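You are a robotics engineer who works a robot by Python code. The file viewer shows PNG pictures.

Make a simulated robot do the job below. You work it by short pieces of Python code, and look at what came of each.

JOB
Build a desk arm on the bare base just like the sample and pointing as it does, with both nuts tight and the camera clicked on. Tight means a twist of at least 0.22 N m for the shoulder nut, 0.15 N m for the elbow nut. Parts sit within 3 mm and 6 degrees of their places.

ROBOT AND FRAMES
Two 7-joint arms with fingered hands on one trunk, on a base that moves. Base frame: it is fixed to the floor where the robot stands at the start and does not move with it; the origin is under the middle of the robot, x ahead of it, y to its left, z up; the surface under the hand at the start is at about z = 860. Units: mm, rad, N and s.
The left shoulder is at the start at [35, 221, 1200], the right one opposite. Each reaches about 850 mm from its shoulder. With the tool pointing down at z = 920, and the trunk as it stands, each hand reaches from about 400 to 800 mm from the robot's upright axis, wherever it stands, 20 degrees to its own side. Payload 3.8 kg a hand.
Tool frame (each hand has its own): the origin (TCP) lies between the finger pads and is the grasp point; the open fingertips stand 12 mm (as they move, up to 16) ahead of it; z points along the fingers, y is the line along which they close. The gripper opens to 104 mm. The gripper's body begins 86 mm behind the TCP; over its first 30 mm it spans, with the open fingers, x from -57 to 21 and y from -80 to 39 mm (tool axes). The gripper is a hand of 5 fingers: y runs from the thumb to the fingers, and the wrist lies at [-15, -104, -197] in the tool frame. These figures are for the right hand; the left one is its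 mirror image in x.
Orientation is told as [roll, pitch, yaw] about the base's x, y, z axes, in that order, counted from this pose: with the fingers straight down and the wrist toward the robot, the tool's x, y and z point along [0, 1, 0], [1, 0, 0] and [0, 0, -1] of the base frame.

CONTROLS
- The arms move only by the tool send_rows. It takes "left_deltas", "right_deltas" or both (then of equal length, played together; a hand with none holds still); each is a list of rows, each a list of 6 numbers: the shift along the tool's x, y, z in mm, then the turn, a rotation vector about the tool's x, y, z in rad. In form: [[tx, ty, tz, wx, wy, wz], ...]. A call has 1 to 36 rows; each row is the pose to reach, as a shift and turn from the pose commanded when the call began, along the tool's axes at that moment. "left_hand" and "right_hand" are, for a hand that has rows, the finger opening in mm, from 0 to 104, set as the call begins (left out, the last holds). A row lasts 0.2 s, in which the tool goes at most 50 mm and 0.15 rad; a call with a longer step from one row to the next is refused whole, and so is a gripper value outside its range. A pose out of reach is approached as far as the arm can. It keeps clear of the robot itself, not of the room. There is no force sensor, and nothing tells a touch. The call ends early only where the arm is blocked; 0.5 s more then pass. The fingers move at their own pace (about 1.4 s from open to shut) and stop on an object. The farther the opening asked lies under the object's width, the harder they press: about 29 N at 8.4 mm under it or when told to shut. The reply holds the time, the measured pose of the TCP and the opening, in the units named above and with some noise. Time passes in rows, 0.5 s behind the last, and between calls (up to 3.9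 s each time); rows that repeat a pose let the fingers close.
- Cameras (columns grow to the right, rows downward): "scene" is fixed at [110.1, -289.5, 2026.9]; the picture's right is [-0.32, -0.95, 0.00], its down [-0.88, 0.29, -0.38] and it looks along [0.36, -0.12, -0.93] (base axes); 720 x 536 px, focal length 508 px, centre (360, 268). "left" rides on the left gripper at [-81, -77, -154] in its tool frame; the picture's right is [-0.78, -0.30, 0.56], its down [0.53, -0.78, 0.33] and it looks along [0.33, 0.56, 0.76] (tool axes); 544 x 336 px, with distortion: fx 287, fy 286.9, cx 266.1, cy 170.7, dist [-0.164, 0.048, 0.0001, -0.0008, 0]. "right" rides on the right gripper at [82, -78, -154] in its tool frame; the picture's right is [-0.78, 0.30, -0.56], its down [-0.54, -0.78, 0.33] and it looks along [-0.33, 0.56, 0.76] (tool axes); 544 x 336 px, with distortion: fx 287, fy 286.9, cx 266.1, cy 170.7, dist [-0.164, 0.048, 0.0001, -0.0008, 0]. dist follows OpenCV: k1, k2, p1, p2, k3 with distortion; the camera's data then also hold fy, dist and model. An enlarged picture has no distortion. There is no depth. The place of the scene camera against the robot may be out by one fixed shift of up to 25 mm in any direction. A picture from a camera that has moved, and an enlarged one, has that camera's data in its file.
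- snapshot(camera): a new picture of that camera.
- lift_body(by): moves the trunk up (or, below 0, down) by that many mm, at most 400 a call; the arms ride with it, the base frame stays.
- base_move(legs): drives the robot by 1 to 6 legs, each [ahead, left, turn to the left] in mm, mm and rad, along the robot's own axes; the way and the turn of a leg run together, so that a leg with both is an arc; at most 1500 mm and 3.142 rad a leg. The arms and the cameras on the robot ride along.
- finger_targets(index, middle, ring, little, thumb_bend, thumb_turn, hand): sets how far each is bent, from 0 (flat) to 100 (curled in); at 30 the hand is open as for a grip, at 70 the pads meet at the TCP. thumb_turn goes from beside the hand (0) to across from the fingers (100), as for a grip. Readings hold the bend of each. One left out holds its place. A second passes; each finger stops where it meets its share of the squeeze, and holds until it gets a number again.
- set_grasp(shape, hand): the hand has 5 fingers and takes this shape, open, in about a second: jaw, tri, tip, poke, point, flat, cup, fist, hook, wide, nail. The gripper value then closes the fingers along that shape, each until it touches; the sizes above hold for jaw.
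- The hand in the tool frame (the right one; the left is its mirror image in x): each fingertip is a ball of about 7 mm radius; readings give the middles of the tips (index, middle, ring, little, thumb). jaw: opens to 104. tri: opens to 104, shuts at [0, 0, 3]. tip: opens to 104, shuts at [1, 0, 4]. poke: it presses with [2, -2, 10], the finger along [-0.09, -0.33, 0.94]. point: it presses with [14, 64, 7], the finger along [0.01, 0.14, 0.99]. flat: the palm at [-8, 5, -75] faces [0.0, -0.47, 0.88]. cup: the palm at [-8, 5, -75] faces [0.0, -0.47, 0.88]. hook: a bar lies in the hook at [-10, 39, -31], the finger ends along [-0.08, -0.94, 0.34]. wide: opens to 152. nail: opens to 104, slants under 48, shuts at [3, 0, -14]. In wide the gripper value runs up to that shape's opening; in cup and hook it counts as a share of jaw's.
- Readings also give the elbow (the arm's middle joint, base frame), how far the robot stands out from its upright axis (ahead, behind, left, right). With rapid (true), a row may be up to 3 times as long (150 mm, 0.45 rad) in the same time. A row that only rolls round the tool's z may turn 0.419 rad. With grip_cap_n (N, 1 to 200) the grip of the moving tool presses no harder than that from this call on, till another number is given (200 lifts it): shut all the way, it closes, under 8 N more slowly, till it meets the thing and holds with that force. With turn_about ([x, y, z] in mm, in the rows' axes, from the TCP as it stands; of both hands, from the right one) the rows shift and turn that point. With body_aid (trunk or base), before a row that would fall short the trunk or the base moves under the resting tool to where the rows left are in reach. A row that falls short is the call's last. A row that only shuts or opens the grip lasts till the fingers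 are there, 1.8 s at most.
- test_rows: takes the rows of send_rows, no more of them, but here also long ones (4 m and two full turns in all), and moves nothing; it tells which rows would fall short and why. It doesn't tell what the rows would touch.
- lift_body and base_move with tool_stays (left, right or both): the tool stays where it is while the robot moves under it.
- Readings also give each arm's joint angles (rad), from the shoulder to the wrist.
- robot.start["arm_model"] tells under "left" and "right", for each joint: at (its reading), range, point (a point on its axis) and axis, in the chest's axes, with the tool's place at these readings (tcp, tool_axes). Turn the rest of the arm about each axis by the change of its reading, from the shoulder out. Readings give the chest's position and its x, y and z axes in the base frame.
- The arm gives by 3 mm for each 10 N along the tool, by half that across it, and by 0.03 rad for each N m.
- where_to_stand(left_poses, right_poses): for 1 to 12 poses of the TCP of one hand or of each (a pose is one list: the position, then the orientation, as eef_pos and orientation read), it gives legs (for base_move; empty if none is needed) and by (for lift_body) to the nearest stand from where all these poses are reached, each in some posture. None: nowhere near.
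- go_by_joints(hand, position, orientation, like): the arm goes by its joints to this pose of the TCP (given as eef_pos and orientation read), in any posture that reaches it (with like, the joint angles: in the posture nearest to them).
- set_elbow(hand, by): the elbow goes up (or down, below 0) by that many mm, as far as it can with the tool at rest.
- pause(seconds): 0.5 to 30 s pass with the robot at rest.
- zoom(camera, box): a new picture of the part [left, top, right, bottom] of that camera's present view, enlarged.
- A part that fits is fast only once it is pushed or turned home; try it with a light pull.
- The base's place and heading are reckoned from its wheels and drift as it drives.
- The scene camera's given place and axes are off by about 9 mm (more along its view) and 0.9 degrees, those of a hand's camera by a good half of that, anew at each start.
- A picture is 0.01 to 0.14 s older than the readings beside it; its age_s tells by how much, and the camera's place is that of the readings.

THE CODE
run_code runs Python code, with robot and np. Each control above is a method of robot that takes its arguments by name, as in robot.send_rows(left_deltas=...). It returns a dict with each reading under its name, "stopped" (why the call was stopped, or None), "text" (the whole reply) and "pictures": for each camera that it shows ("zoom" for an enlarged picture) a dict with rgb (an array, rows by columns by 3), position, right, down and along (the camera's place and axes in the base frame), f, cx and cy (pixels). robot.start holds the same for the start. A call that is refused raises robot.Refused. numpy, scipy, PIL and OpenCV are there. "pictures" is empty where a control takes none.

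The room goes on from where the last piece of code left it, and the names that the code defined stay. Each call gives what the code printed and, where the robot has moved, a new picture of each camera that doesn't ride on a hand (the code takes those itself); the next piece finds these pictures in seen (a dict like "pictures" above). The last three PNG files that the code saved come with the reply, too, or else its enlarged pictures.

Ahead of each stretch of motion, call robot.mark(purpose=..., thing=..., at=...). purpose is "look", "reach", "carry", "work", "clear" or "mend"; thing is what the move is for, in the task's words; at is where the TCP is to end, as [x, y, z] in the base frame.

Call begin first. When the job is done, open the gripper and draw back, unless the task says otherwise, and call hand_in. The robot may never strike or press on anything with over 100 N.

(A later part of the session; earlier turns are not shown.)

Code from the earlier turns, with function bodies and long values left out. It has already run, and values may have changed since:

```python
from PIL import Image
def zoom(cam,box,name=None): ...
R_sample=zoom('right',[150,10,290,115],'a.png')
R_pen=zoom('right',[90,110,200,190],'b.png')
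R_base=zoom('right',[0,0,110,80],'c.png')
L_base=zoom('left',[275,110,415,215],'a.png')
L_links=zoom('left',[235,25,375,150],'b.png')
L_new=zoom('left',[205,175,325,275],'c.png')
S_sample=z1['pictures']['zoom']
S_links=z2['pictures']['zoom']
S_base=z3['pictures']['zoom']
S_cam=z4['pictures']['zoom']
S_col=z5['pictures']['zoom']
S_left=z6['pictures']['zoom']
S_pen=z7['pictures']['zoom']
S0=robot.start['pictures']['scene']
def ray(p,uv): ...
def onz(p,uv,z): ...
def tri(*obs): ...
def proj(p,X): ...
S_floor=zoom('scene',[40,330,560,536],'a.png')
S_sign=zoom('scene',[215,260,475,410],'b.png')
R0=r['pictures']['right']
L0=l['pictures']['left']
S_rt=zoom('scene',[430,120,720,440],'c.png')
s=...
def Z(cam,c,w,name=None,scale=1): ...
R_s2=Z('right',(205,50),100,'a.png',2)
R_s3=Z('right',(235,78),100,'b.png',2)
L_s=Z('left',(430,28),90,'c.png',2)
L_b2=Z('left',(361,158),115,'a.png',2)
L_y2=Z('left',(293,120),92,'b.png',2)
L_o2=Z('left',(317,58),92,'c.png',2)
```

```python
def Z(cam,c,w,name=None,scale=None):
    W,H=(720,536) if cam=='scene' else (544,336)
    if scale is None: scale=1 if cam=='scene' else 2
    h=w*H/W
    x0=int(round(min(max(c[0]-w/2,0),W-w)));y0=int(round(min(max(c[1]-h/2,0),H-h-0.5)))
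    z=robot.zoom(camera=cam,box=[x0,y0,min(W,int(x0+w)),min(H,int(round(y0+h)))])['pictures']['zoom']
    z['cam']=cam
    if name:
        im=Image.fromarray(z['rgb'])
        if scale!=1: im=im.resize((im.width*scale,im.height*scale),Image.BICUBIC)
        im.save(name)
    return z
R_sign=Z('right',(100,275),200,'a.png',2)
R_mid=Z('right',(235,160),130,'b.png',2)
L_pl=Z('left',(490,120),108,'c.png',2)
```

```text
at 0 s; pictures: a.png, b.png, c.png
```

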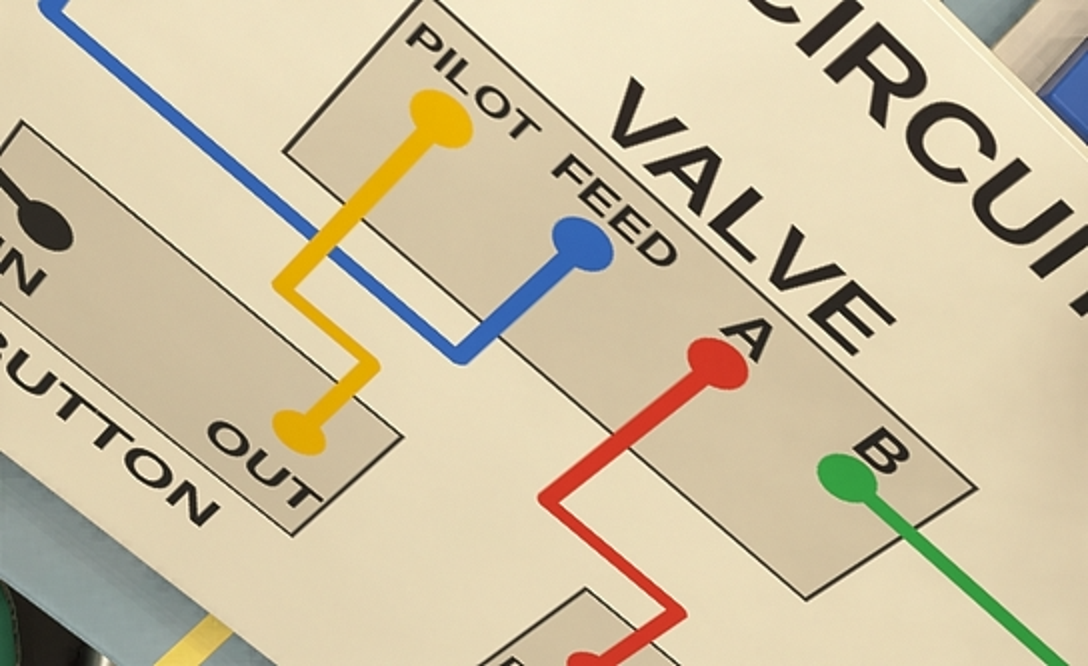

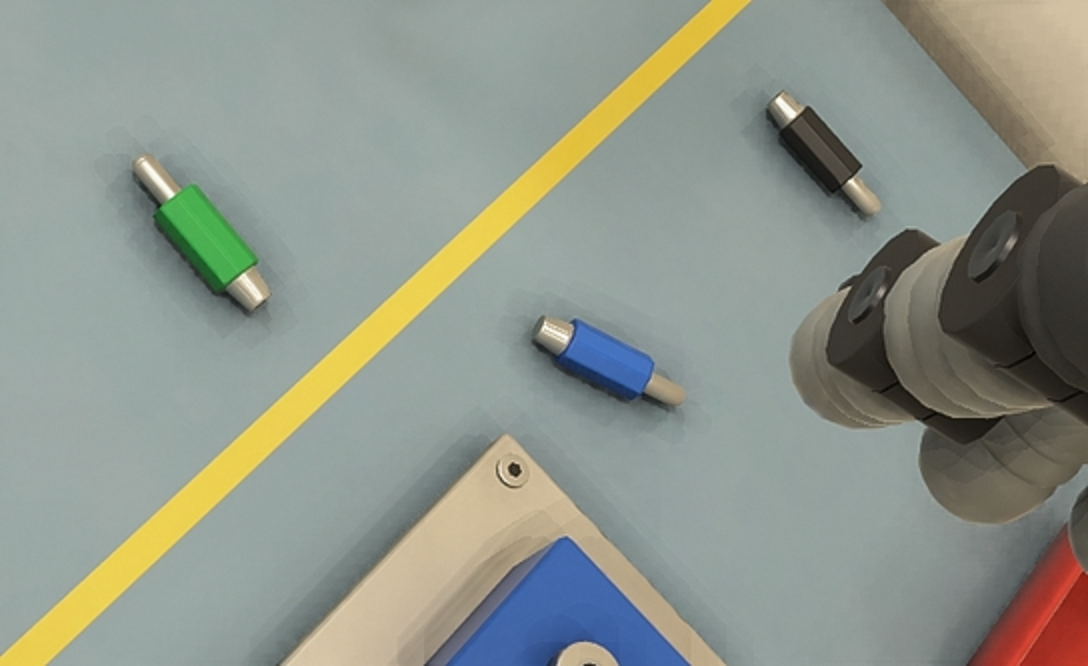

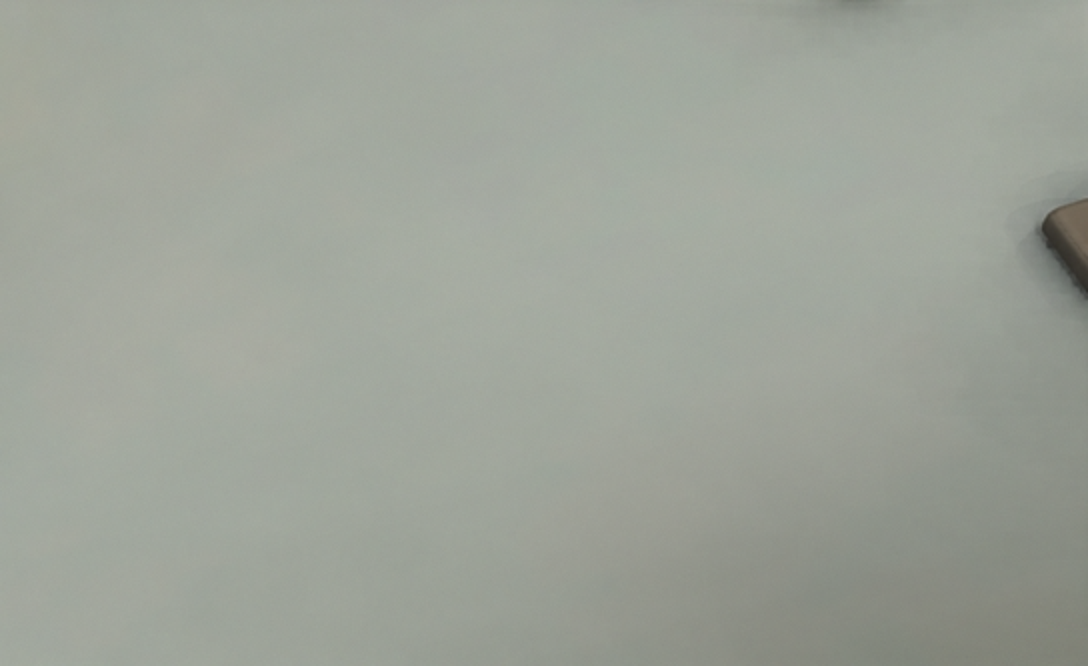

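```python
from scipy.spatial.transform import Rotation as Rot
from scipy.optimize import least_squares
from scipy.sparse import lil_matrix
OBS=[]   # (pic, cam, view, stand, name, uv, sigma_rad)
def camR(p):
    R=np.stack([p['right'],p['down'],p['along']],1); U,_,Vt=np.linalg.svd(R); return U@Vt
def add(p,cam,view,stand,d,sc=1,sig=0.8):
    p['cam']=cam;p['view']=view;p['stand']=stand
    for n,uv in d.items():
        uv=((uv[0]+0.5)/sc-0.5,(uv[1]+0.5)/sc-0.5)
        o,dr=ray(p,uv); c=camR(p).T@dr
        OBS.append(dict(p=p,cam=cam,view=view,stand=stand,n=n,xy=c[:2]/c[2],s=np.hypot(sig/p['f'],0.0002),R=camR(p),o=np.array(p['position'],float)))
S=lambda p,d,sig=0.9:add(p,'scene','S',0,d,1,sig)
S(S_base,dict(bFL=(364,195),bFR=(552,184),bNL=(349,372),bNR=(541,360),sNR=(481,303),sNL=(420,307)))
add(L_b2,'left','L0',0,dict(bFL=(264,225),bFR=(666,76),bNL=(343,587),bNR=(785,456),sNR=(590,372),sNL=(457,414)),2)
add(R_base,'right','R0',0,dict(bFL=(200,68),bFR=(322,194),sNR=(173,179)))
S(S_links,dict(yFL=(124,427),yFR=(159,424),yNR=(158,455),yNL=(123,458),o1=(367,207),o2=(397,189),o3=(412,211),o4=(382,229),oh=(567,101),yscrew=(363,387),lineL=(301,16)))
add(L_y2,'left','L0',0,dict(yFL=(203,440),yFR=(272,406),yNR=(281,471),yNL=(212,506),yscrew=(696,109)),2)
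add(L_o2,'left','L0',0,dict(o1=(312,526),o2=(360,468),o3=(406,491),o4=(356,551),oh=(669,137),lineL=(104,299)),2)
S(S_sample,dict(lTL=(135,383),lTR=(339,373),lBR=(347,404),lBL=(146,415),cFL=(407,161),cFR=(466,159),cNR=(471,201),cNL=(408,204),kTNR=(267,238),kTNL=(160,243),kBNR=(295,342),kBNL=(195,346)),1.3)
add(L_s,'left','L0',0,dict(lTL=(274,326),lTR=(842,30),lBR=(837,160),lBL=(293,432)),2)
add(R_s2,'right','R0',0,dict(lTL=(231,343),lBL=(199,414),cFL=(972,413),cFR=(1050,511),cNR=(989,549),cNL=(910,451),kTNR=(630,353),kTNL=(487,192),kBNR=(493,579),kBNL=(360,436)),2)
add(R_s3,'right','R0',0,dict(lBR=(136,427),lTR=(181,358)),2)
S(S_sign,dict(dP=(297,250),dF=(350,247),dA=(403,244),dB=(456,241),dO=(342,353),dI=(247,359),signTL=(35,148)),0.7)
add(R_sign,'right','R0',0,dict(dP=(441,118),dF=(583,244),dA=(717,363),dB=(847,477),dO=(299,432),dI=(45,225)),2)
add(L0,'left','L0',0,dict(signTL=(989,355),tabFL=(367,213),pY=(1050,134)),2,0.8)
S(S0,dict(tabFL=(30,172)))
S(S_pen,dict(pG=(357,231),pB=(562,85),pY=(187,336),phs=(273,495),pentop=(195,443)),1.3)
S(S_cam,dict(pK=(91,147)))
add(R_mid,'right','R0',0,dict(pG=(206,238),pB=(605,359),pK=(820,150)),2,1.2)
add(R_pen,'right','R0',0,dict(pY=(315,101),phs=(245,244),pentop=(223,133)),1,1.2)
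S(S_left,dict(newNR=(450,386)))
add(L_new,'left','L0',0,dict(newNR=(282,267)))
EQZ=[(['bFL','bFR','bNL','bNR'],0.2),(['sNR','sNL','kBNR','kBNL'],0.5),(['yFL','yFR','yNR','yNL'],0.2),(['o1','o2','o3','o4','oh'],0.2),(['pG','pB','pK','pY'],1.0),(['lineL','tabFL'],1.0),(['cFL','cFR','cNR','cNL'],0.3),(['lTL','lTR'],0.3),(['lBL','lBR'],0.3),(['dP','dF','dA','dB'],0.3),(['kTNR','kTNL'],0.5)]
PRZ={'lineL':(860,5)}
EXTRA=[]
CAL={};LM={}
def Rz(a): c,s=np.cos(a),np.sin(a); return np.array([[c,-s,0],[s,c,0],[0,0,1]])
def truepose(cam,view,stand,R,o,C=None):
    C=CAL if C is None else C
    c=C.get(('c',cam),np.zeros(6))
    o=o+R@c[:3];R=R@Rot.from_rotvec(c[3:]).as_matrix()
    if cam!='scene':
        v=C.get(('v',view))
        if v is not None:
            dR=Rot.from_rotvec(v[3:]).as_matrix(); piv=o+R[:,2]*150
            o=piv+dR@(o-piv)+v[:3];R=dR@R
        s=C.get(('s',stand))
        if s is not None:
            Q=Rz(s[2]);pv=np.array([*STP.get(stand,(0,0)),0]);o=Q@(o-pv)+pv+np.array([s[0],s[1],0]);R=Q@R
    return R,o
STP={}
VSIG=np.array([.4,.4,.4,.0015,.0015,.0015])
def BA(verbose=True):
    keys=[('c','scene'),('c','left'),('c','right')]+[('v',v) for v in sorted({o['view'] for o in OBS if o['cam']!='scene'})]+[('s',s) for s in sorted({o['stand'] for o in OBS}) if s!=0]
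    names=sorted({o['n'] for o in OBS})
    sig={k:(np.array([14,14,16,.012,.012,.012]) if k==('c','scene') else np.array([3.5,3.5,4,.007,.007,.007]) if k[0]=='c' else VSIG if k[0]=='v' else np.array([20,20,.04])) for k in keys}
    idx={};i=0
    for k in keys: idx[k]=slice(i,i+len(sig[k]));i+=len(sig[k])
    for n in names: idx[n]=slice(i,i+3);i+=3
    x0=np.zeros(i)
    for k in keys: x0[idx[k]]=CAL.get(k,0)/sig[k]
    for n in names:
        if n not in LM:
            A=np.eye(3)*1e-6;b=np.array([600,-200,880])*1e-6
            for o in OBS:
                if o['n']==n:
                    R,oo=truepose(o['cam'],o['view'],o['stand'],o['R'],o['o']);d=R@np.r_[o['xy'],1];d/=np.linalg.norm(d);M=np.eye(3)-np.outer(d,d);A+=M;b+=M@oo
            LM[n]=np.linalg.solve(A,b)
        x0[idx[n]]=LM[n]
    groups={}
    for j,o in enumerate(OBS): groups.setdefault((o['cam'],o['view'],o['stand'],tuple(o['o'])),[]).append(j)
    XY=np.array([o['xy'] for o in OBS]);SG=np.array([o['s'] for o in OBS]);LI=np.array([idx[o['n']].start for o in OBS])
    def res(x):
        C={k:x[idx[k]]*sig[k] for k in keys};out=np.zeros((len(OBS),2))
        P=np.stack([x[LI],x[LI+1],x[LI+2]],1)
        for g,js in groups.items():
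            o=OBS[js[0]];R,oo=truepose(o['cam'],o['view'],o['stand'],o['R'],o['o'],C)
            c=(P[js]-oo)@R;out[js]=(c[:,:2]/c[:,2:]-XY[js])/SG[js,None]
        r=[out.ravel()]+[x[idx[k]] for k in keys]
        for g,s in EQZ:
            zz=np.array([x[idx[n]][2] for n in g if n in idx])
            if len(zz)>1: r.append((zz-zz.mean())/s)
        r.append(np.array([(x[idx[n]][2]-v[0])/v[1] for n,v in PRZ.items() if n in idx]))
        for f in EXTRA: r.append(np.atleast_1d(f(lambda n:x[idx[n]],C)))
        return np.concatenate(r)
    sol=least_squares(res,x0,loss='soft_l1',f_scale=2.0,x_scale='jac')
    x=sol.x
    for k in keys: CAL[k]=x[idx[k]]*sig[k]
    for n in names: LM[n]=x[idx[n]].copy()
    global COV,IDX
    COV=np.linalg.pinv(sol.jac.T@sol.jac);IDX=idx
    rr=sol.fun[:2*len(OBS)].reshape(-1,2)
    if verbose:
        print('rms',np.sqrt((rr**2).mean()).round(2),'bad',[(o['n'],o['view'],e.round(1).tolist()) for o,e in zip(OBS,rr) if np.abs(e).max()>2.5])
        for k in keys:
            if k[0]!='v': print(k,CAL[k].round(4),'+-',(np.sqrt(np.diag(COV)[idx[k]])*sig[k]).round(4))
def sd(n): return np.sqrt(np.diag(COV)[IDX[n]])
def fix(p,cam=None,view=None,stand=None):
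    q=dict(p);R,o=truepose(cam or p['cam'],view or p.get('view'),p.get('stand',0) if stand is None else stand,camR(p),np.array(p['position'],float))
    q['position']=o;q['right'],q['down'],q['along']=R.T;return q
BA()
for n in LM: print(n,LM[n].round(1),sd(n).round(1))
```

```text
rms 4.23 bad [('signTL', 'S', [0.2, 12.0]), ('signTL', 'L0', [-0.7, -56.8])]
('c', 'scene') [-2.7371 18.108  28.479   0.0129 -0.0009  0.014 ] +- [4.9345 5.2282 9.0542 0.0053 0.0046 0.0048]
('c', 'left') [ 0.4588 -0.7522 -2.5556  0.0035  0.009  -0.0034] +- [3.0332 2.8393 2.9842 0.0049 0.0048 0.0048]
('c', 'right') [ 0.8112 -2.2454 -2.1714  0.0135  0.0012 -0.0008] +- [3.0149 2.8811 3.0303 0.0055 0.0041 0.0045]
bFL [708.2  -4.9 869.4] [5.5 4.2 5.2]
bFR [687.7 -77.8 869.4] [5.2 3.7 5.2]
bNL [635.1  15.2 869.4] [4.8 4.2 5.2]
bNR [615.  -57.7 869.5] [4.5 3.7 5.2]
cFL [ 799.  -357.5 1015. ] [6.3 3.9 4.1]
cFR [ 791.8 -379.7 1014.9] [6.2 4.  4.1]
cNL [ 778.9 -351.8 1014.8] [6.  3.8 4.1]
cNR [ 771.9 -374.  1014.8] [6.  3.9 4.1]
dA [ 374.6 -373.8 1027.8] [3.3 3.4 4.8]
dB [ 364.3 -410.2 1027.8] [3.3 3.7 4.8]
dF [ 384.9 -337.6 1027.8] [3.2 3.2 4.8]
dI [ 354.8 -241.6  934.2] [3.3 3.  5.5]
dO [ 335.2 -310.7  934.9] [3.4 3.2 5.7]
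dP [ 395.3 -301.2 1027.8] [3.2 3.  4.8]
kBNL [ 840.1 -255.5  868.8] [7.1 3.8 5.3]
kBNR [ 828.7 -297.   869. ] [7.  3.9 5.3]
kTNL [ 841.4 -255.8  946.6] [6.8 3.7 4.7]
kTNR [ 829.8 -297.1  946.8] [6.7 3.8 4.7]
lBL [ 819.3 -226.7  862.4] [6.5 3.8 5.2]
lBR [ 796.  -309.2  862.3] [6.3 3.9 5.2]
lTL [ 819.4 -227.1  887.5] [6.4 3.7 4.9]
lTR [ 796.4 -309.5  887.6] [6.2 3.8 5. ]
lineL [1021.7   -5.1  854.1] [8.5 5.  5.2]
newNR [591.1 177.2 872.9] [5.2 5.9 7.6]
o1 [901.6 -18.9 871.9] [7.2 4.6 5. ]
o2 [906.1 -32.4 871.9] [7.3 4.5 5. ]
o3 [893.1 -36.9 871.9] [7.1 4.4 5. ]
o4 [888.5 -23.3 871.9] [7.1 4.5 5. ]
oh [ 925.  -111.2  871.9] [7.5 4.2 5. ]
pB [ 697.9 -481.7  864.4] [5.9 4.8 5.5]
pG [ 661.1 -378.6  864.4] [5.3 3.9 5.5]
pK [ 804.  -515.2  864.3] [7.1 5.2 5.5]
pY [ 639.1 -298.7  864.8] [5.  3.5 5.4]
pentop [ 549.  -287.8  964.9] [4.8 3.2 6.9]
phs [ 560.1 -311.2  865.4] [ 6.6  3.4 13. ]
sNL [652.9 -16.9 869. ] [5.  4.  5.3]
sNR [646.6 -39.7 869.1] [4.9 3.8 5.2]
signTL [ 524.8 -142.3 1029.7] [6.5 4.3 8.3]
tabFL [1114.1  301.5  854.1] [10.4  8.1  5.4]
yFL [829.1  95.1 874.1] [6.6 5.1 5.1]
yFR [825.8  81.1 874.1] [6.6 5.  5.1]
yNL [815.2  98.1 874.1] [6.5 5.1 5.1]
yNR [812.1  84.1 874.1] [6.4 5.  5.1]
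yscrew [797.7  -8.8 900.9] [6.3 4.3 5. ]
at 0 s; pictures: none, as the robot has not moved
```

```python
OBS[:]=[o for o in OBS if o['n']!='signTL']; LM.pop('signTL')
add(L_y2,'left','L0',0,{},2)
PRZ={'pG':(866.5,3)}
BA()
np.set_printoptions(precision=1,suppress=True,linewidth=150)
for n in LM: print(n,LM[n].round(1),end='; ')
print()
for p in (S_sample,S_links,S_base,S_cam,S_col,S_left,S_pen,S_sign,S0,S_floor,S_rt): p.update(cam='scene',view='S',stand=0)
for p in (L_base,L_links,L_new,L_b2,L_y2,L_o2,L_s,L0,L_pl): p.update(cam='left',view='L0',stand=0)
for p in (R_sample,R_pen,R_base,R_s2,R_s3,R_sign,R_mid,R0): p.update(cam='right',view='R0',stand=0)
def h2(uv): return ((uv[0]+0.5)/2-0.5,(uv[1]+0.5)/2-0.5)
def OZ(p,uv,z,sc=1): return onz(fix(p),h2(uv) if sc==2 else uv,z)
def TRI(*obs): return tri(*[(fix(o[0]),h2(o[1]) if len(o)>2 and o[2]==2 else o[1]) for o in obs])
def height(p,uv,xy,sc=1):
    o,d=ray(fix(p),h2(uv) if sc==2 else uv); t=((np.array(xy[:2])-o[:2])@d[:2])/(d[:2]@d[:2]); q=o+t*d; return q[2],np.linalg.norm(q[:2]-xy[:2])
ang=lambda v:np.degrees(np.arctan2(v[1],v[0]))
print('base dir',ang(LM['bFL']+LM['bFR']-LM['bNL']-LM['bNR']),ang(LM['bFL']+LM['bNL']-LM['bFR']-LM['bNR'])-90,'sample',ang(LM['lTL']+LM['lBL']-LM['lTR']-LM['lBR'])-90,ang(LM['kBNL']+LM['kTNL']-LM['kBNR']-LM['kTNR'])-90)
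print('screw pitch',np.linalg.norm(LM['bFL']-LM['bFR']),np.linalg.norm(LM['bFL']-LM['bNL']),'stud w',np.linalg.norm(LM['sNL']-LM['sNR']),'col w',np.linalg.norm(LM['kBNL']-LM['kBNR']))
print('stud top',height(L_b2,(522,281),LM['sNR'],2),height(L_b2,(383,330),LM['sNL'],2),height(R_base,(160,114),LM['sNR']))
print('sign beige corner on table',OZ(L0,(989,355),860,2),OZ(L0,(989,355),1050,2))
n=np.cross(LM['dB']-LM['dP'],LM['dO']-LM['dP']);n/=np.linalg.norm(n);print('sign normal',n*100)
for uv in [(35,148),(107,439),(634,408),(662,111)]:
    o,d=ray(fix(S_sign),uv);q=o+d*((LM['dP']-o)@n)/(d@n);print('sign',q,proj(fix(L0),q)*2)
for uv in [(30,172),(556,145),(613,383),(0,422)]: print(uv,OZ(S0,uv,860))
```

```text
rms 0.49 bad []
('c', 'scene') [-4.0498  9.463  27.8736  0.0057  0.0012  0.0136] +- [4.7857 5.185  7.8981 0.0051 0.0046 0.0048]
('c', 'left') [ 1.3198  1.8847 -1.8803  0.0091  0.0099 -0.0022] +- [3.0836 2.8765 2.692  0.0054 0.0048 0.0047]
('c', 'right') [ 2.7779 -3.7907 -1.7438  0.0093 -0.0015 -0.0025] +- [3.184  2.9923 2.9324 0.0052 0.0042 0.0046]
bFL [707.7  -5.9 868.7]; bFR [687.2 -78.7 868.7]; bNL [634.8  14.5 868.7]; bNR [614.4 -58.3 868.7]; cFL [ 799.1 -358.5 1014. ]; cFR [ 791.9 -380.7 1013.9]; cNL [ 779.1 -352.8 1013.8]; cNR [ 772.1 -375.  1013.8]; dA [ 374.8 -374.5 1030.5]; dB [ 364.6 -410.8 1030.5]; dF [ 385.1 -338.5 1030.5]; dI [ 354.6 -242.5  935.8]; dO [ 335.  -311.7  936.8]; dP [ 395.4 -302.2 1030.5]; kBNL [ 838.9 -256.6  867.9]; kBNR [ 827.6 -298.   868.1]; kTNL [ 840.8 -256.8  945.7]; kTNR [ 829.3 -298.1  945.9]; lBL [ 817.5 -228.   862.8]; lBR [ 794.1 -310.2  862.7]; lTL [ 817.6 -228.3  887.8]; lTR [ 794.4 -310.6  887.9]; lineL [1015.    -8.   858.9]; newNR [592.7 178.2 868.5]; o1 [897.7 -21.  874.7]; o2 [902.2 -34.4 874.7]; o3 [889.3 -38.8 874.7]; o4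 [884.8 -25.3 874.7]; oh [ 921.  -112.8  874.7]; pB [ 696.6 -482.4  864.7]; pG [ 659.9 -379.5  864.9]; pK [ 802.1 -515.8  864.6]; pY [ 638.1 -299.6  865. ]; pentop [ 549.4 -288.7  964.5]; phs [ 559.7 -312.1  865.2]; sNL [652.5 -17.6 868.1]; sNR [646.2 -40.4 868.2]; tabFL [1106.8  295.4  859. ]; yFL [825.8  92.4 877.1]; yFR [822.4  78.5 877.1]; yNL [812.   95.4 877.1]; yNR [808.8  81.6 877.1]; yscrew [796.3 -10.3 901.3]; 
base dir -15.651427021470608 -15.689053534522387 sample -15.796443337820435 -15.456053779125043
screw pitch 75.71390183925617 75.78921993507898 stud w 23.65331393905635 col w 42.890744278923506
stud top (np.float64(907.8417372240199), np.float64(0.2348673135013658)) (np.float64(907.4346031326596), np.float64(0.04183711630691945)) (np.float64(908.2544834559264), np.float64(0.4438958106596519))
sign beige corner on table [ 531.4 -169.   860. ] [ 489.8 -114.9 1050. ]
sign normal [ 82.8 -23.5 -51. ]
sign [ 492.6 -158.2 1121.9] [[1189.6  153. ]]
sign [ 346.6 -116.9  866. ] [[1157.7  699.9]]
sign [ 231.8 -518.6  864.5] [[7410947.   574061.7]]
sign [ 379.2 -559.5 1122.6] [[-484425.8  166291.9]]
(30, 172) [1106.4  293.6  860. ]
(556, 145) [  722.4 -1052.4   860. ]
(613, 383) [ 113.9 -874.2  860. ]
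(0, 422) [477.1 415.  860. ]
at 0 s; pictures: none, as the robot has not moved
```

```python
TH=np.radians(-15.67);QT=Rz(TH)
T=lambda p:QT.T@np.array(p,float)      # base->table
W=lambda p:QT@np.array(p,float)        # table->base
print('base',T((LM['bFL']+LM['bFR']+LM['bNL']+LM['bNR'])/4))
for n in ['pentop','oh','yscrew','lineL','tabFL']: print(n,T(LM[n]))
print('yhole',T(sum(LM[k] for k in ['yFL','yFR','yNL','yNR'])/4),'ohole',T(sum(LM[k] for k in ['o1','o2','o3','o4'])/4))
for uv in [(30,172),(556,145),(613,383),(0,422)]: print(uv,T(OZ(S0,uv,859)))
for uv in [(487,223),(595,288),(545,382),(437,316)]: print('coltop',T(OZ(S_col,uv,937)))
for uv in [(358,374),(461,436)]: print('colbot',T(OZ(S_col,uv,859)))
print('gn',T(OZ(S_cam,(600,153),877)),'cam',T(OZ(S_cam,(225,124),893)),'bn',T(TRI((S_left,(584,218)),(L_new,(362,82)))[0]))
for uv in [(200,510),(240,480),(320,462),(350,470)]: print('robot base',[OZ(S0,uv,z) for z in (100,250,400)])
print('leg',T(OZ(S0,(152,434),0)))
S_rob=Z('scene',(290,480),300,'a.png')
S_leg=Z('scene',(110,430),160,'b.png')
S_leg2=Z('scene',(520,440),200,'c.png')
def ori(yaw): return [0,0,TH+np.radians(yaw)]
for n,p,y in [('col',(455,-760,920),-30),('gn',(875,-610,872),0),('gn',(875,-610,872),-30),('cam',(895,-375,880),0)]:
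    print(n,robot.where_to_stand(right_poses=[[*W(p),*ori(y)]])['text'])
```

```text
base [645.1 147.6 868.7]
pentop [ 606.9 -129.6  964.5]
oh [917.2 140.1 874.7]
yscrew [769.5 205.2 901.3]
lineL [979.4 266.4 858.9]
tabFL [985.9 583.3 859. ]
yhole [763.4 304.5 877.1] ohole [868.4 212.6 874.7]
(30, 172) [986.7 582.2 859. ]
(556, 145) [ 980.5 -818.7  859. ]
(613, 383) [ 345.9 -811.5  859. ]
(0, 422) [347.5 529.1 859. ]
coltop [ 500.4 -744.9  937. ]
coltop [ 473.4 -778.4  937. ]
coltop [ 440. -752.  937.]
coltop [ 466.7 -718.8  937. ]
colbot [ 466.4 -718.1  859. ]
colbot [ 439.7 -752.2  859. ]
gn [ 878.1 -606.1  877. ] cam [ 905.3 -365.7  893. ] bn [619.  285.5 842.3]
robot base [array([200.7, 264.4, 100. ]), array([193.8, 220.9, 250. ]), array([186.8, 177.4, 400. ])]
robot base [array([247.2, 113.7, 100. ]), array([236.6,  82.1, 250. ]), array([226. ,  50.5, 400. ])]
robot base [array([ 211.4, -164.4,  100. ]), array([ 203.6, -174. ,  250. ]), array([ 195.9, -183.6,  400. ])]
robot base [array([ 152.3, -254.9,  100. ]), array([ 149.2, -257.4,  250. ]), array([ 146.1, -259.9,  400. ])]
leg [389.1 532.9   0. ]
col legs: [[75.0, -75.0, 0.0]]
by: 0.0
gn legs: [[150.0, -225.0, 0.0]]
by: -100.0
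gn legs: [[150.0, -225.0, 0.0]]
by: -100.0
cam legs: [[150.0, -150.0, 0.0]]
by: -100.0
at 0 s; pictures: scene, a.png, b.png, c.png
```

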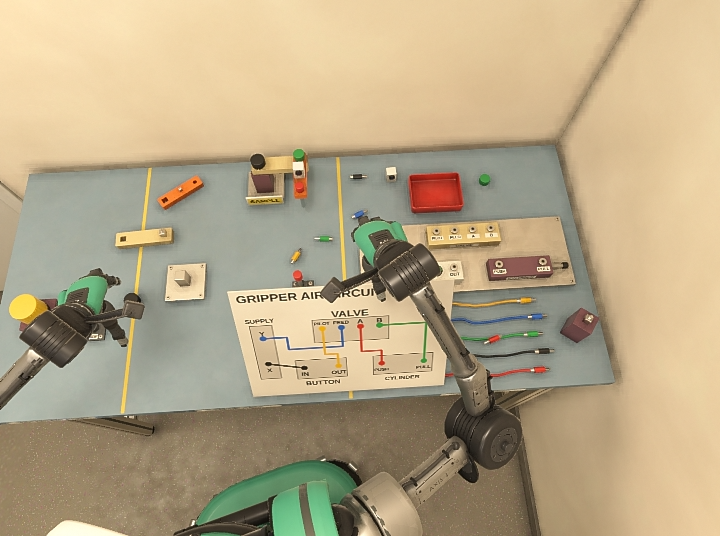

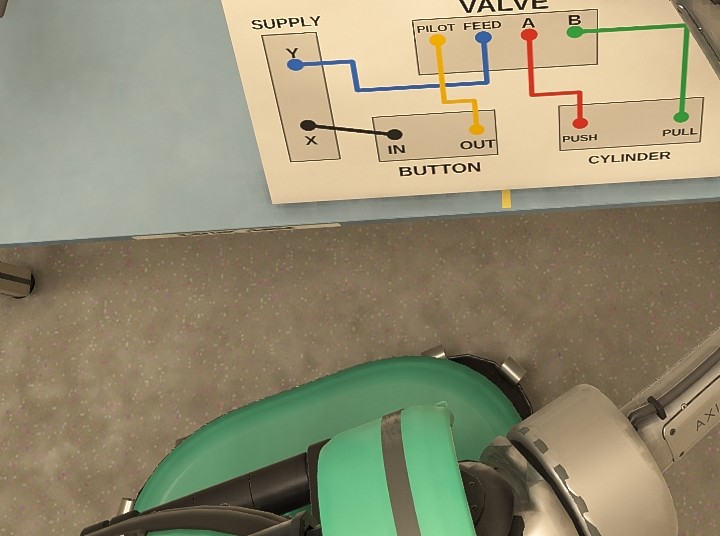

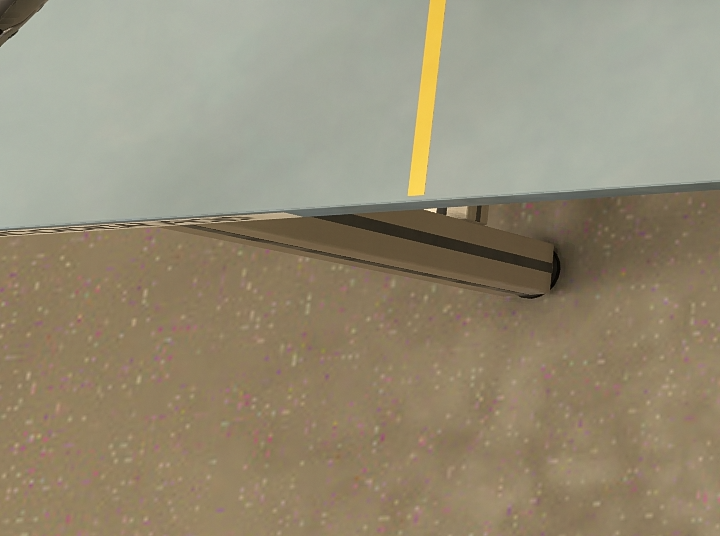

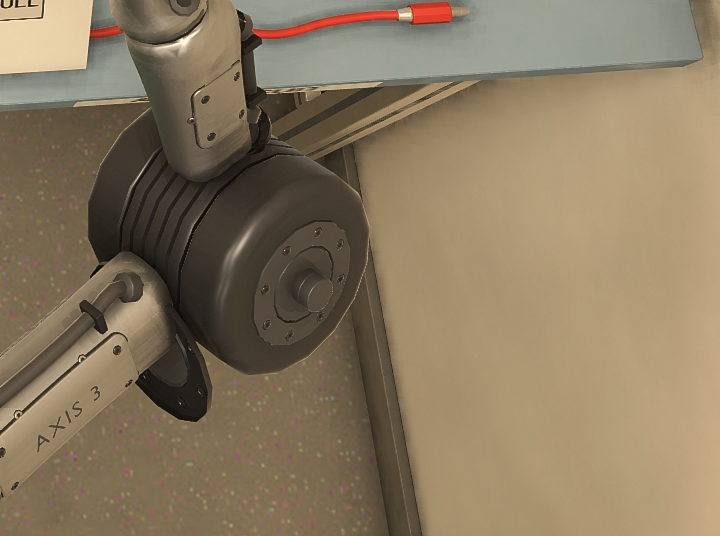

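```python
AM=robot.start['arm_model']
R00=np.array([[0,1,0],[1,0,0],[0,0,-1.]]).T
def Rof(o): return Rot.from_euler('xyz',o).as_matrix()@R00
def oof(R): return Rot.from_matrix(R@R00.T).as_euler('xyz')
def rod(a,t):
    K=np.array([[0,-a[2],a[1]],[a[2],0,-a[0]],[-a[1],a[0],0]]);return np.eye(3)+np.sin(t)*K+(1-np.cos(t))*K@K
MOD={}
for h in ('left','right'):
    m=AM[h];ax=np.array(m['axis']);ax/=np.linalg.norm(ax,axis=1)[:,None]
    U,_,Vt=np.linalg.svd(np.array(m['tool_axes']).T)
    MOD[h]=dict(at=np.array(m['at']),rng=np.array(m['range']),pt=np.array(m['point']),ax=ax,tcp=np.array(m['tcp']),Rt=U@Vt)
def FK(h,q,ch):
    m=MOD[h];R=ch[1].copy();t=ch[0].copy();P=[];A=[]
    for i in range(7):
        P.append(R@m['pt'][i]+t);A.append(R@m['ax'][i])
        Ri=rod(m['ax'][i],q[i]-m['at'][i]);t=t+R@(m['pt'][i]-Ri@m['pt'][i]);R=R@Ri
    return R@m['tcp']+t,R@m['Rt'],np.array(P),np.array(A)
def chest(st):
    U,_,Vt=np.linalg.svd(np.array(st['chest axes']).T);return np.array(st['chest position'],float),U@Vt
def IK(h,p,R,q,ch,it=60,pull=None,k=0.0):
    q=np.array(q,float);rng=MOD[h]['rng']
    for _ in range(it):
        t,Rt,P,A=FK(h,q,ch)
        e=np.r_[(p-t)/200,Rot.from_matrix(R@Rt.T).as_rotvec()]
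        if np.abs(e).max()<5e-4 and _>2: break
        J=np.vstack([np.cross(A,t-P).T/200,A.T]);w=np.ones(7)
        for rep in range(3):
            Jw=J*w;dq=w*(Jw.T@np.linalg.solve(Jw@Jw.T+1e-3*np.eye(6),e))
            if pull is not None and _<3: dq+=w*((np.eye(7)-np.linalg.pinv(Jw)@Jw)@(k*(pull-q)))
            bad=((q+dq>rng[:,1]-.03)&(dq>0))|((q+dq<rng[:,0]+.03)&(dq<0))
            if not (bad&(w>0)).any(): break
            w[bad]=0
        s=min(1,0.25/max(1e-9,np.abs(dq).max()));q=np.clip(q+s*dq,rng[:,0]+.03,rng[:,1]-.03)
    t,Rt,P,A=FK(h,q,ch)
    return q,np.linalg.norm(p-t),np.linalg.norm(Rot.from_matrix(R@Rt.T).as_rotvec()),P
st=robot.start;ch0=chest(st)
for h in ('left','right'):
    t,Rt,P,A=FK(h,st[h+'_joint angles'],ch0);print(h,t,st[h+'_eef_pos'],oof(Rt)*1000,P[3],st[h+'_elbow'],Rt.T@(P[5]-t),Rt.T@A[6]*100)
    q=np.array(st[h+'_joint angles'])
    for e in (0.035,0.2,0.4,0.6,0.8,1.0,1.5,2.0,2.5):
        q[3]=e;P=FK(h,q,ch0)[2];print(e,round(np.linalg.norm(P[5]-P[1])),end=' | ')
    print(np.linalg.norm(P[3]-P[1]),np.linalg.norm(P[5]-P[3]))
def RT(yaw,pitch=0,roll=0):  # tool attitude in table terms, degrees
    return QT@Rot.from_euler('xyz',np.radians([roll,pitch,yaw])).as_matrix()@R00
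def torow(h,p,R,cur=None):
    p0,Rc=cur if cur else (np.array(st[h+'_eef_pos']),Rof(st[h+'_orientation']))
    return [*(Rc.T@(p-p0)),*Rot.from_matrix(Rc.T@R).as_rotvec()]
for p,y in [((470,-748,925),-38),((470,-748,925),-60),((645,148,940),0),((645,148,940),50),((905,-366,880),0)]:
    print(p,y,robot.test_rows(right_deltas=[torow('right',W(p)+[0,0,150],RT(y)),torow('right',W(p),RT(y))])['text'])
```

```text
left [ 517.3   35.  1128.5] [519.5, 34.1, 1128.5] [-0.1  0.6  1.7] [ 308.2  323.  1174.6] [310.5, 324.5, 1175.7] [  15.  -104.4 -197.2] [ -0.  -60.2 -79.9]
0.035 621 | 0.2 623 | 0.4 619 | 0.6 610 | 0.8 594 | 1.0 573 | 1.5 495 | 2.0 386 | 2.5 254 | 293.4948039115106 329.3467175528316
right [ 427.8 -413.8 1195.1] [428.0, -414.2, 1196.7] [0.  0.1 1.3] [ 115.9 -498.2 1146.2] [117.8, -496.9, 1146.5] [ -15.  -104.4 -197.2] [ 0.  60.2 79.9]
0.035 621 | 0.2 623 | 0.4 619 | 0.6 610 | 0.8 594 | 1.0 573 | 1.5 495 | 2.0 386 | 2.5 254 | 293.54551900456 329.2636788352012
(470, -748, 925) -38 every row is in reach
right fingertips at the last pose, as now bent (base frame): [[290.0, -890.0, 922.0], [277.0, -901.0, 921.0], [264.0, -911.0, 925.0], [250.0, -918.0, 944.0], [216.0, -799.0, 923.0]]
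(470, -748, 925) -60 every row is in reach
right fingertips at the last pose, as now bent (base frame): [[271.0, -902.0, 922.0], [255.0, -907.0, 921.0], [239.0, -911.0, 925.0], [224.0, -913.0, 944.0], [237.0, -790.0, 923.0]]
(645, 148, 940) 0 right hand would fall short: row 2 (row 2: the arm would meet the other arm; short by 99.0 mm and 0.0 rad; the last pose is in reach with the trunk moved by -100.0 mm; with body_aid the robot looks for a place from which the rows are in reach)
right fingertips at the last pose, as now bent (base frame): [[719.0, -41.0, 936.0], [715.0, -58.0, 935.0], [711.0, -74.0, 939.0], [705.0, -88.0, 958.0], [605.0, -15.0, 937.0]]
(645, 148, 940) 50 every row is in reach
right fingertips at the last pose, as now bent (base frame): [[706.0, 6.0, 936.0], [716.0, -7.0, 935.0], [726.0, -21.0, 939.0], [733.0, -35.0, 958.0], [613.0, -65.0, 937.0]]
(905, -366, 880) 0 right hand would fall short: row 1, 2 (row 1: the arm is stretched; short by 125.0 mm and 0.07 rad; no clear posture reaches the last pose from here; it does with the base 200.0 mm ahead and 0.0 to the left; with body_aid the robot looks for a place from which the rows are in reach)
right fingertips at the last pose, as now bent (base frame): [[831.0, -606.0, 876.0], [827.0, -623.0, 875.0], [822.0, -639.0, 879.0], [816.0, -653.0, 898.0], [716.0, -580.0, 877.0]]
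at 0 s; pictures: scene
```

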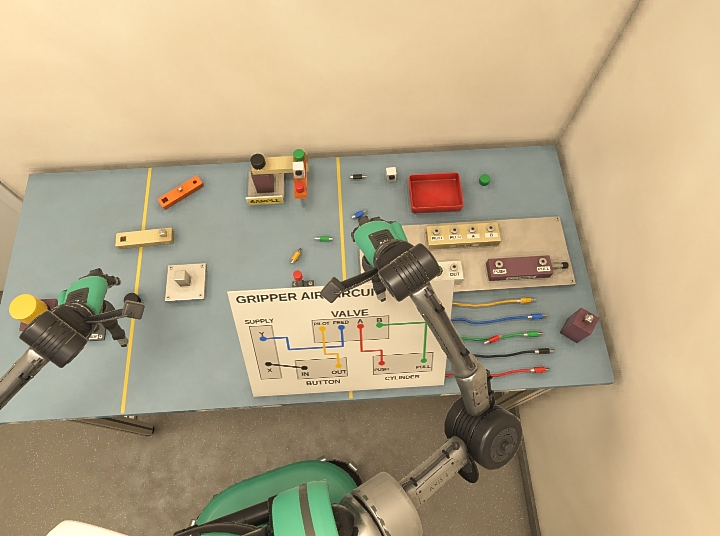

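```python
for uv in [(343,150),(355,150),(410,480),(418,530),(388,530)]: print(uv,[T(OZ(S_leg2,uv,z)) for z in (0,80,100)])
S_corner=Z('scene',(590,90),240,'a.png')
S_c2=Z('scene',(580,324),120,'b.png')
S_rh=Z('scene',(385,255),160,'c.png')
```

```text
(343, 150) [array([ 398.2, -843.9,    0. ]), array([ 389.7, -819.9,   80. ]), array([ 387.5, -813.9,  100. ])]
(355, 150) [array([ 397.3, -856.5,    0. ]), array([ 388.9, -832.1,   80. ]), array([ 386.8, -825.9,  100. ])]
(410, 480) [array([  78.2, -853.1,    0. ]), array([  82.5, -828.8,   80. ]), array([  83.6, -822.7,  100. ])]
(418, 530) [array([  33.3, -852.3,    0. ]), array([  39.4, -828. ,   80. ]), array([  41. , -821.9,  100. ])]
(388, 530) [array([  35.2, -822.9,    0. ]), array([  41.2, -799.7,   80. ]), array([  42.7, -793.9,  100. ])]
at 0 s; pictures: a.png, b.png, c.png
```

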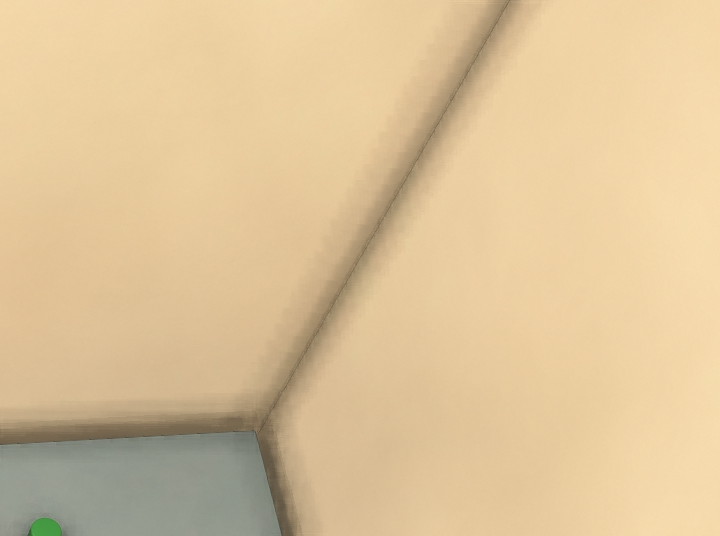

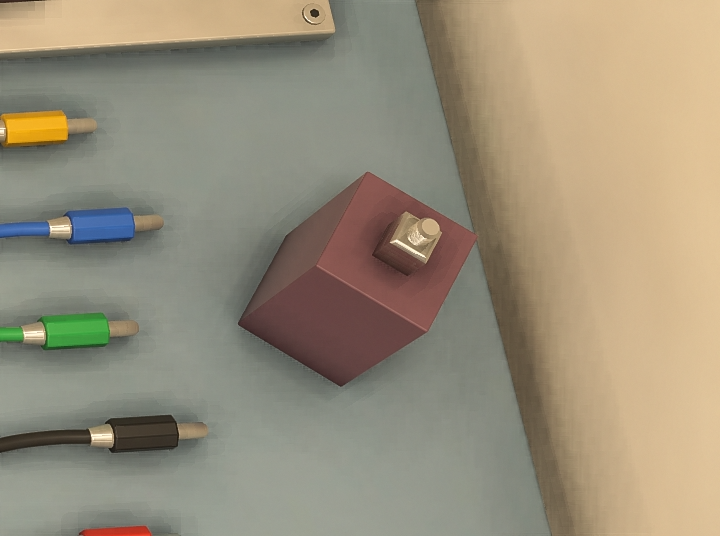

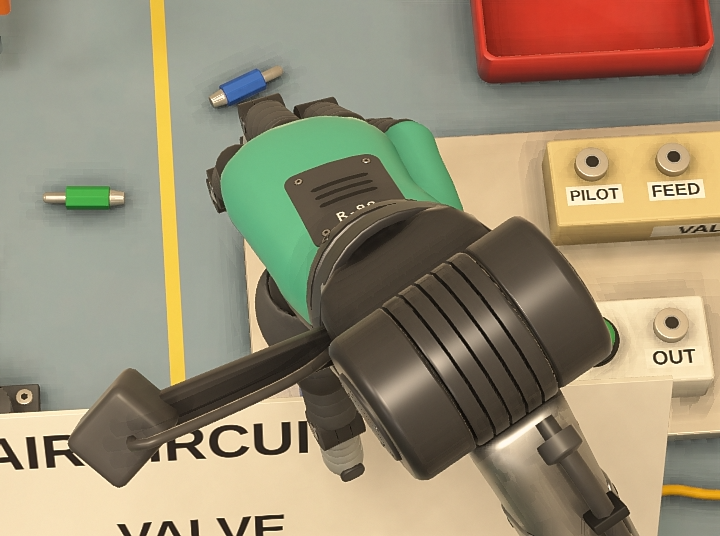

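```python
for uv in [(447,405),(400,408),(330,438),(310,447),(200,477),(90,520)]: print(uv,[OZ(S_rob,uv,z) for z in (300,700,860,1250)])
for p in [(900,0,880),(1000,0,880),(1100,0,880),(1300,0,880)]:
    print(p,robot.where_to_stand(right_poses=[[*W(p),*ori(0)]])['text'].replace('\n',' '))
Rp=[[*W(p),*ori(y)] for p,y in [((878,-606,872),-10),((905,-366,880),0),((645,42,995),0),((605,42,1000),0)]]
Lp=[[*W(p),*ori(y)] for p,y in [((893,176,868),34),((766,255,868),3),((645,100,955),0),((607,-130,955),-130)]]
print(robot.where_to_stand(right_poses=Rp)['text'],robot.where_to_stand(left_poses=Lp)['text'],robot.where_to_stand(left_poses=Lp,right_poses=Rp)['text'])
S_r2=Z('scene',(200,490),360,'a.png')
```

```text
(447, 405) [array([ 143.7, -179.3,  300. ]), array([ 136.4, -204.5,  700. ]), array([ 133.6, -214.6,  860. ]), array([ 126.5, -239.1, 1250. ])]
(400, 408) [array([ 160.2, -121.2,  300. ]), array([ 149.1, -160.1,  700. ]), array([ 144.6, -175.7,  860. ]), array([ 133.8, -213.6, 1250. ])]
(330, 438) [array([155.9, -26.8, 300. ]), array([145.8, -87.9, 700. ]), array([ 141.8, -112.4,  860. ]), array([ 131.9, -172. , 1250. ])]
(310, 447) [array([154.2,   0. , 300. ]), array([144.5, -67.4, 700. ]), array([140.6, -94.4, 860. ]), array([ 131.2, -160.2, 1250. ])]
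(200, 477) [array([166.6, 140. , 300. ]), array([154. ,  39.6, 700. ]), array([149. ,  -0.6, 860. ]), array([ 136.6,  -98.5, 1250. ])]
(90, 520) [array([164.5, 280.6, 300. ]), array([152.4, 147.1, 700. ]), array([147.5,  93.6, 860. ]), array([ 135.7,  -36.6, 1250. ])]
(900, 0, 880) legs: [[225.0, 0.0, 0.0]] by: -100.0
(1000, 0, 880) legs: [[300.0, 75.0, 0.0]] by: -100.0
(1100, 0, 880) legs: [[225.0, 0.0, 0.0], [0.0, 0.0, 0.524]] by: -100.0
(1300, 0, 880) legs: None by: None
legs: [[75.0, -300.0, 0.0], [0.0, 0.0, 0.524]]
by: 0.0 legs: [[225.0, -75.0, 0.0], [0.0, 0.0, -0.262]]
by: -100.0 legs: [[75.0, -225.0, 0.0], [0.0, 0.0, -0.262]]
by: -200.0
at 0 s; pictures: scene, a.png
```

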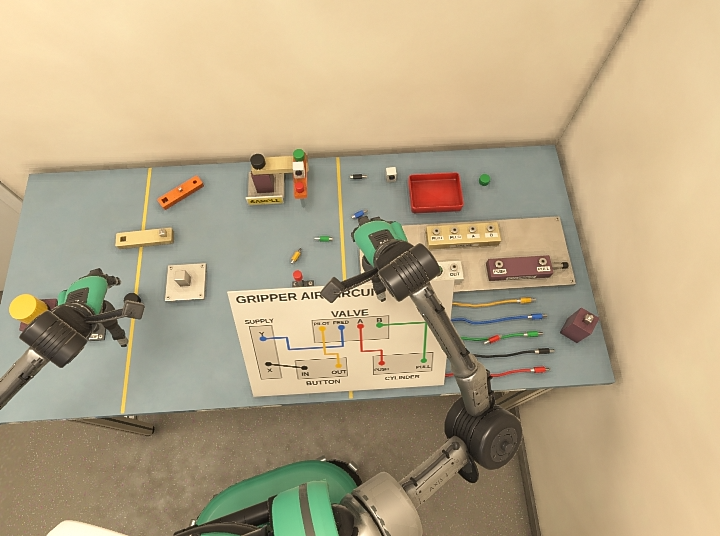

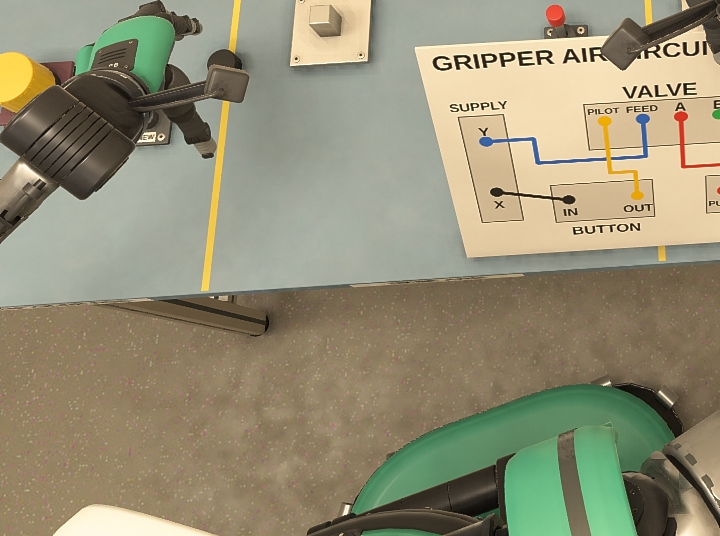

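```python
from scipy.spatial.transform import Slerp
from scipy.interpolate import PchipInterpolator
from scipy.ndimage import gaussian_filter1d
st=robot.start
CMD={h:(np.array(st[h+'_eef_pos'],float),Rof([0,0,0])) for h in ('left','right')}
STAND=0;NV=[0];LOG=[]
def drift():
    s=CAL.get(('s',STAND))
    if s is None: return np.eye(3),np.zeros(3)
    Q=Rz(s[2]);pv=np.array([*STP[STAND],0]);return Q,pv-Q@pv+np.array([s[0],s[1],0])
def toRead(pT,R):   # table position, true attitude -> reading frame
    Q,t=drift();return Q.T@(W(pT)-t),Q.T@R
def meas(h,s=None):   # measured pose: table position, true attitude
    s=s or st;Q,t=drift();return T(Q@np.array(s[h+'_eef_pos'])+t),Q@Rof(s[h+'_orientation'])
def cmdT(h):
    Q,t=drift();return T(Q@CMD[h][0]+t),Q@CMD[h][1]
def ypr(R): return np.degrees(Rot.from_matrix(QT.T@R@R00.T).as_euler('xyz'))[::-1]
def path(h,wps,v=42,w=0.13,blend=25,ramp=2.5,start=None,vend=None):
    """wps: [(table pos, R)], rounded corners, eased ends; gives poses in the reading frame"""
    P=[start or CMD[h]]+[toRead(np.array(p,float),R) for p,R in wps]
    pts=np.array([p for p,_ in P]);rs=Rot.from_matrix(np.array([R for _,R in P]))
    L=[max(np.linalg.norm(pts[i+1]-pts[i])/v,(rs[i].inv()*rs[i+1]).magnitude()/w,1e-3) for i in range(len(P)-1)]
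    s=np.r_[0,np.cumsum(L)];N=2000;u=np.linspace(0,s[-1],N)
    X=np.stack([np.interp(u,s,pts[:,k]) for k in range(3)],1);Qs=Slerp(s,rs)(u).as_quat()
    for i in range(1,N):
        if Qs[i]@Qs[i-1]<0: Qs[i]*=-1
    sg=blend/v/(s[-1]/N)
    if blend>0 and len(P)>2:
        def sm(A):
            m=min(N-1,int(4*sg)+1);B=np.vstack([2*A[0]-A[m:0:-1],A,2*A[-1]-A[-2:-m-2:-1]]);return gaussian_filter1d(B,sg,axis=0)[m:m+N]
        X=sm(X);Qs=sm(Qs)
    n=int(np.ceil(s[-1]+ramp));tt=np.linspace(0,n,n*20+1);r_=max(min(ramp,n/2),1e-6)
    vel=np.minimum(1,np.minimum(tt/r_,(n-tt)/r_)+1e-9);c=np.cumsum(vel);c=(c-c[0])/(c[-1]-c[0])
    f=c[20::20]*(N-1);out=[]
    for x in f:
        i=min(int(x),N-2);a=x-i;out.append((X[i]*(1-a)+X[i+1]*a,Rot.from_quat(Qs[i]*(1-a)+Qs[i+1]*a).as_matrix()))
    out[-1]=P[-1];return out
def rows(h,poses): return [[float(x) for x in torow(h,p,R,CMD[h])] for p,R in poses]
def report(hs=('left','right')):
    for h in hs:
        p,R=meas(h);pc,Rc=cmdT(h)
        print(h,'at',p,'ypr',ypr(R),'off',p-pc,(Rot.from_matrix(QT.T@R@Rc.T@QT).as_rotvec()*1000).round(0),'open',st[h+'_gripper_width'],'elbow',T(st[h+'_elbow']),'q',st[h+'_joint angles'])
def send(left=None,right=None,**kw):
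    global st
    a={};n=max(len(left or []),len(right or []));ps={'left':left,'right':right}
    for h in ps:
        if ps[h]: ps[h]=list(ps[h])+[ps[h][-1]]*(n-len(ps[h]));a[h+'_deltas']=rows(h,ps[h])
    st=robot.send_rows(**a,**kw);LOG.append(st)
    for h in ps:
        if ps[h]: CMD[h]=ps[h][-1]
    if st['stopped']: print('STOPPED',st['stopped']);print(st['text'])
    report([h for h in ps if ps[h]]);return st
def mark(purpose,thing,pT): robot.mark(purpose=purpose,thing=thing,at=[float(x) for x in toRead(pT,np.eye(3))[0]])
# clearance model (table frame)
SG0=np.array([364,-19,862.]);SGu=np.array([0,-1,0.]);SGv=np.array([153,0,260.]);SGl=np.linalg.norm(SGv);SGv/=SGl
def d_sign(P):
    D=P-SG0;a=np.clip(D@SGu,0,417);b=np.clip(D@SGv,0,SGl);return np.linalg.norm(D-a[:,None]*SGu-b[:,None]*SGv,axis=1)-3
def body(h,p,R,P,opening=104):
    m=1 if h=='right' else -1;S_,E,Wr=P[1],P[3],P[5];B=[]
    for a in np.linspace(0,1,7): B.append((*(S_+(E-S_)*a),36,0))
    B.append((*E,78,1))
    for a in np.linspace(0,1,12): B.append((*(E+(Wr-E)*a),32,2))
    B.append((*Wr,52,3));g=opening/2+7
    loc=[(-15,-74,-157,36,4),(-15,-50,-125,38,4),(82,-78,-154,24,5),(50,-72,-150,12,5),(-35,-20,-100,28,4),(0,-20,-100,28,4),(-38,15,-85,22,4),(2,15,-85,22,4),(0,-45,-70,22,4),(0,-g-2,-25,12,6),(0,-g,2,8,6)]
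    for x,zz in ((6,3),(-11,4),(-28,0),(-43,-19)): loc+=[(x,g,zz,8,6),(x*1.1,g*.75+18,zz-28,11,6),(x*1.1,g*.4+22,zz*.5-60,12,6)]
    for x,y,z,r_,k in loc: B.append((*(p+R@np.array([x*m,y,z])),r_,k))
    return np.array(B)
PN=['upper','elbow','fore','wrist','palm','cam','finger']
def sim(h,poses,q=None,ch=None,opening=104,show=True,extra=None):
    q=np.array(st[h+'_joint angles']) if q is None else q;ch=ch or chest(st);Q,t=drift();best={};worst=0
    for i,(p,R) in enumerate(poses):
        q,ep,er,P=IK(h,p,R,q,ch);worst=max(worst,ep)
        B=body(h,p,R,P,opening);X=(B[:,:3]@Q.T+t)@QT
        ds={'sign':d_sign(X),'wallR':X[:,1]+825,'wallB':990-X[:,0]}
        for n,(c,r_,z1) in (extra or {}).items():
            ds[n]=np.hypot(np.maximum(np.linalg.norm(X[:,:2]-c,axis=1)-r_,0),np.maximum(X[:,2]-z1,0))
        for n,d in ds.items():
            d=d-B[:,3];j=d.argmin()
            if n not in best or d[j]<best[n][0]: best[n]=(round(d[j]),PN[int(B[j,4])],i)
    if show: print(h,len(poses),'rows; miss',round(worst,1),best,'elbow',T(Q@P[3]+t),'q',np.round(q,2).tolist())
    return q,best,worst
def test(left=None,right=None):
    a={h+'_deltas':rows(h,p) for h,p in (('left',left),('right',right)) if p}
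    print(robot.test_rows(**a)['text'].split('\n')[0])
COLp=np.array([470,-748.5]);COLy=-38.3
for roll in (0,-15):
    Rg=RT(COLy)@Rot.from_rotvec([0,np.radians(roll),0]).as_matrix()
    print('wrist lean',T(-Rg[:,2])*100)
    pp=path('right',[((500,-560,1190),RT(-20)),((*COLp+[0,8],1010),Rg),((*COLp,922),Rg)])
    sim('right',pp,opening=66);test(right=pp)
```

```text
wrist lean [  0.   0. 100.]
right 18 rows; miss 0.0 {'sign': (65, 'finger', 4), 'wallR': (-1, 'finger', 17), 'wallB': (397, 'finger', 0)} elbow [ 186.6 -437.7 1048.6] q [0.18, 0.94, 1.08, 0.99, 0.47, -1.24, -0.24]
every row is in reach
wrist lean [16.  20.3 96.6]
right 18 rows; miss 0.0 {'sign': (65, 'finger', 4), 'wallR': (9, 'finger', 17), 'wallB': (397, 'finger', 0)} elbow [ 175.6 -437.1 1041.5] q [0.08, 0.92, 0.93, 1.11, 0.32, -1.22, -0.12]
every row is in reach
at 0 s; pictures: scene
```

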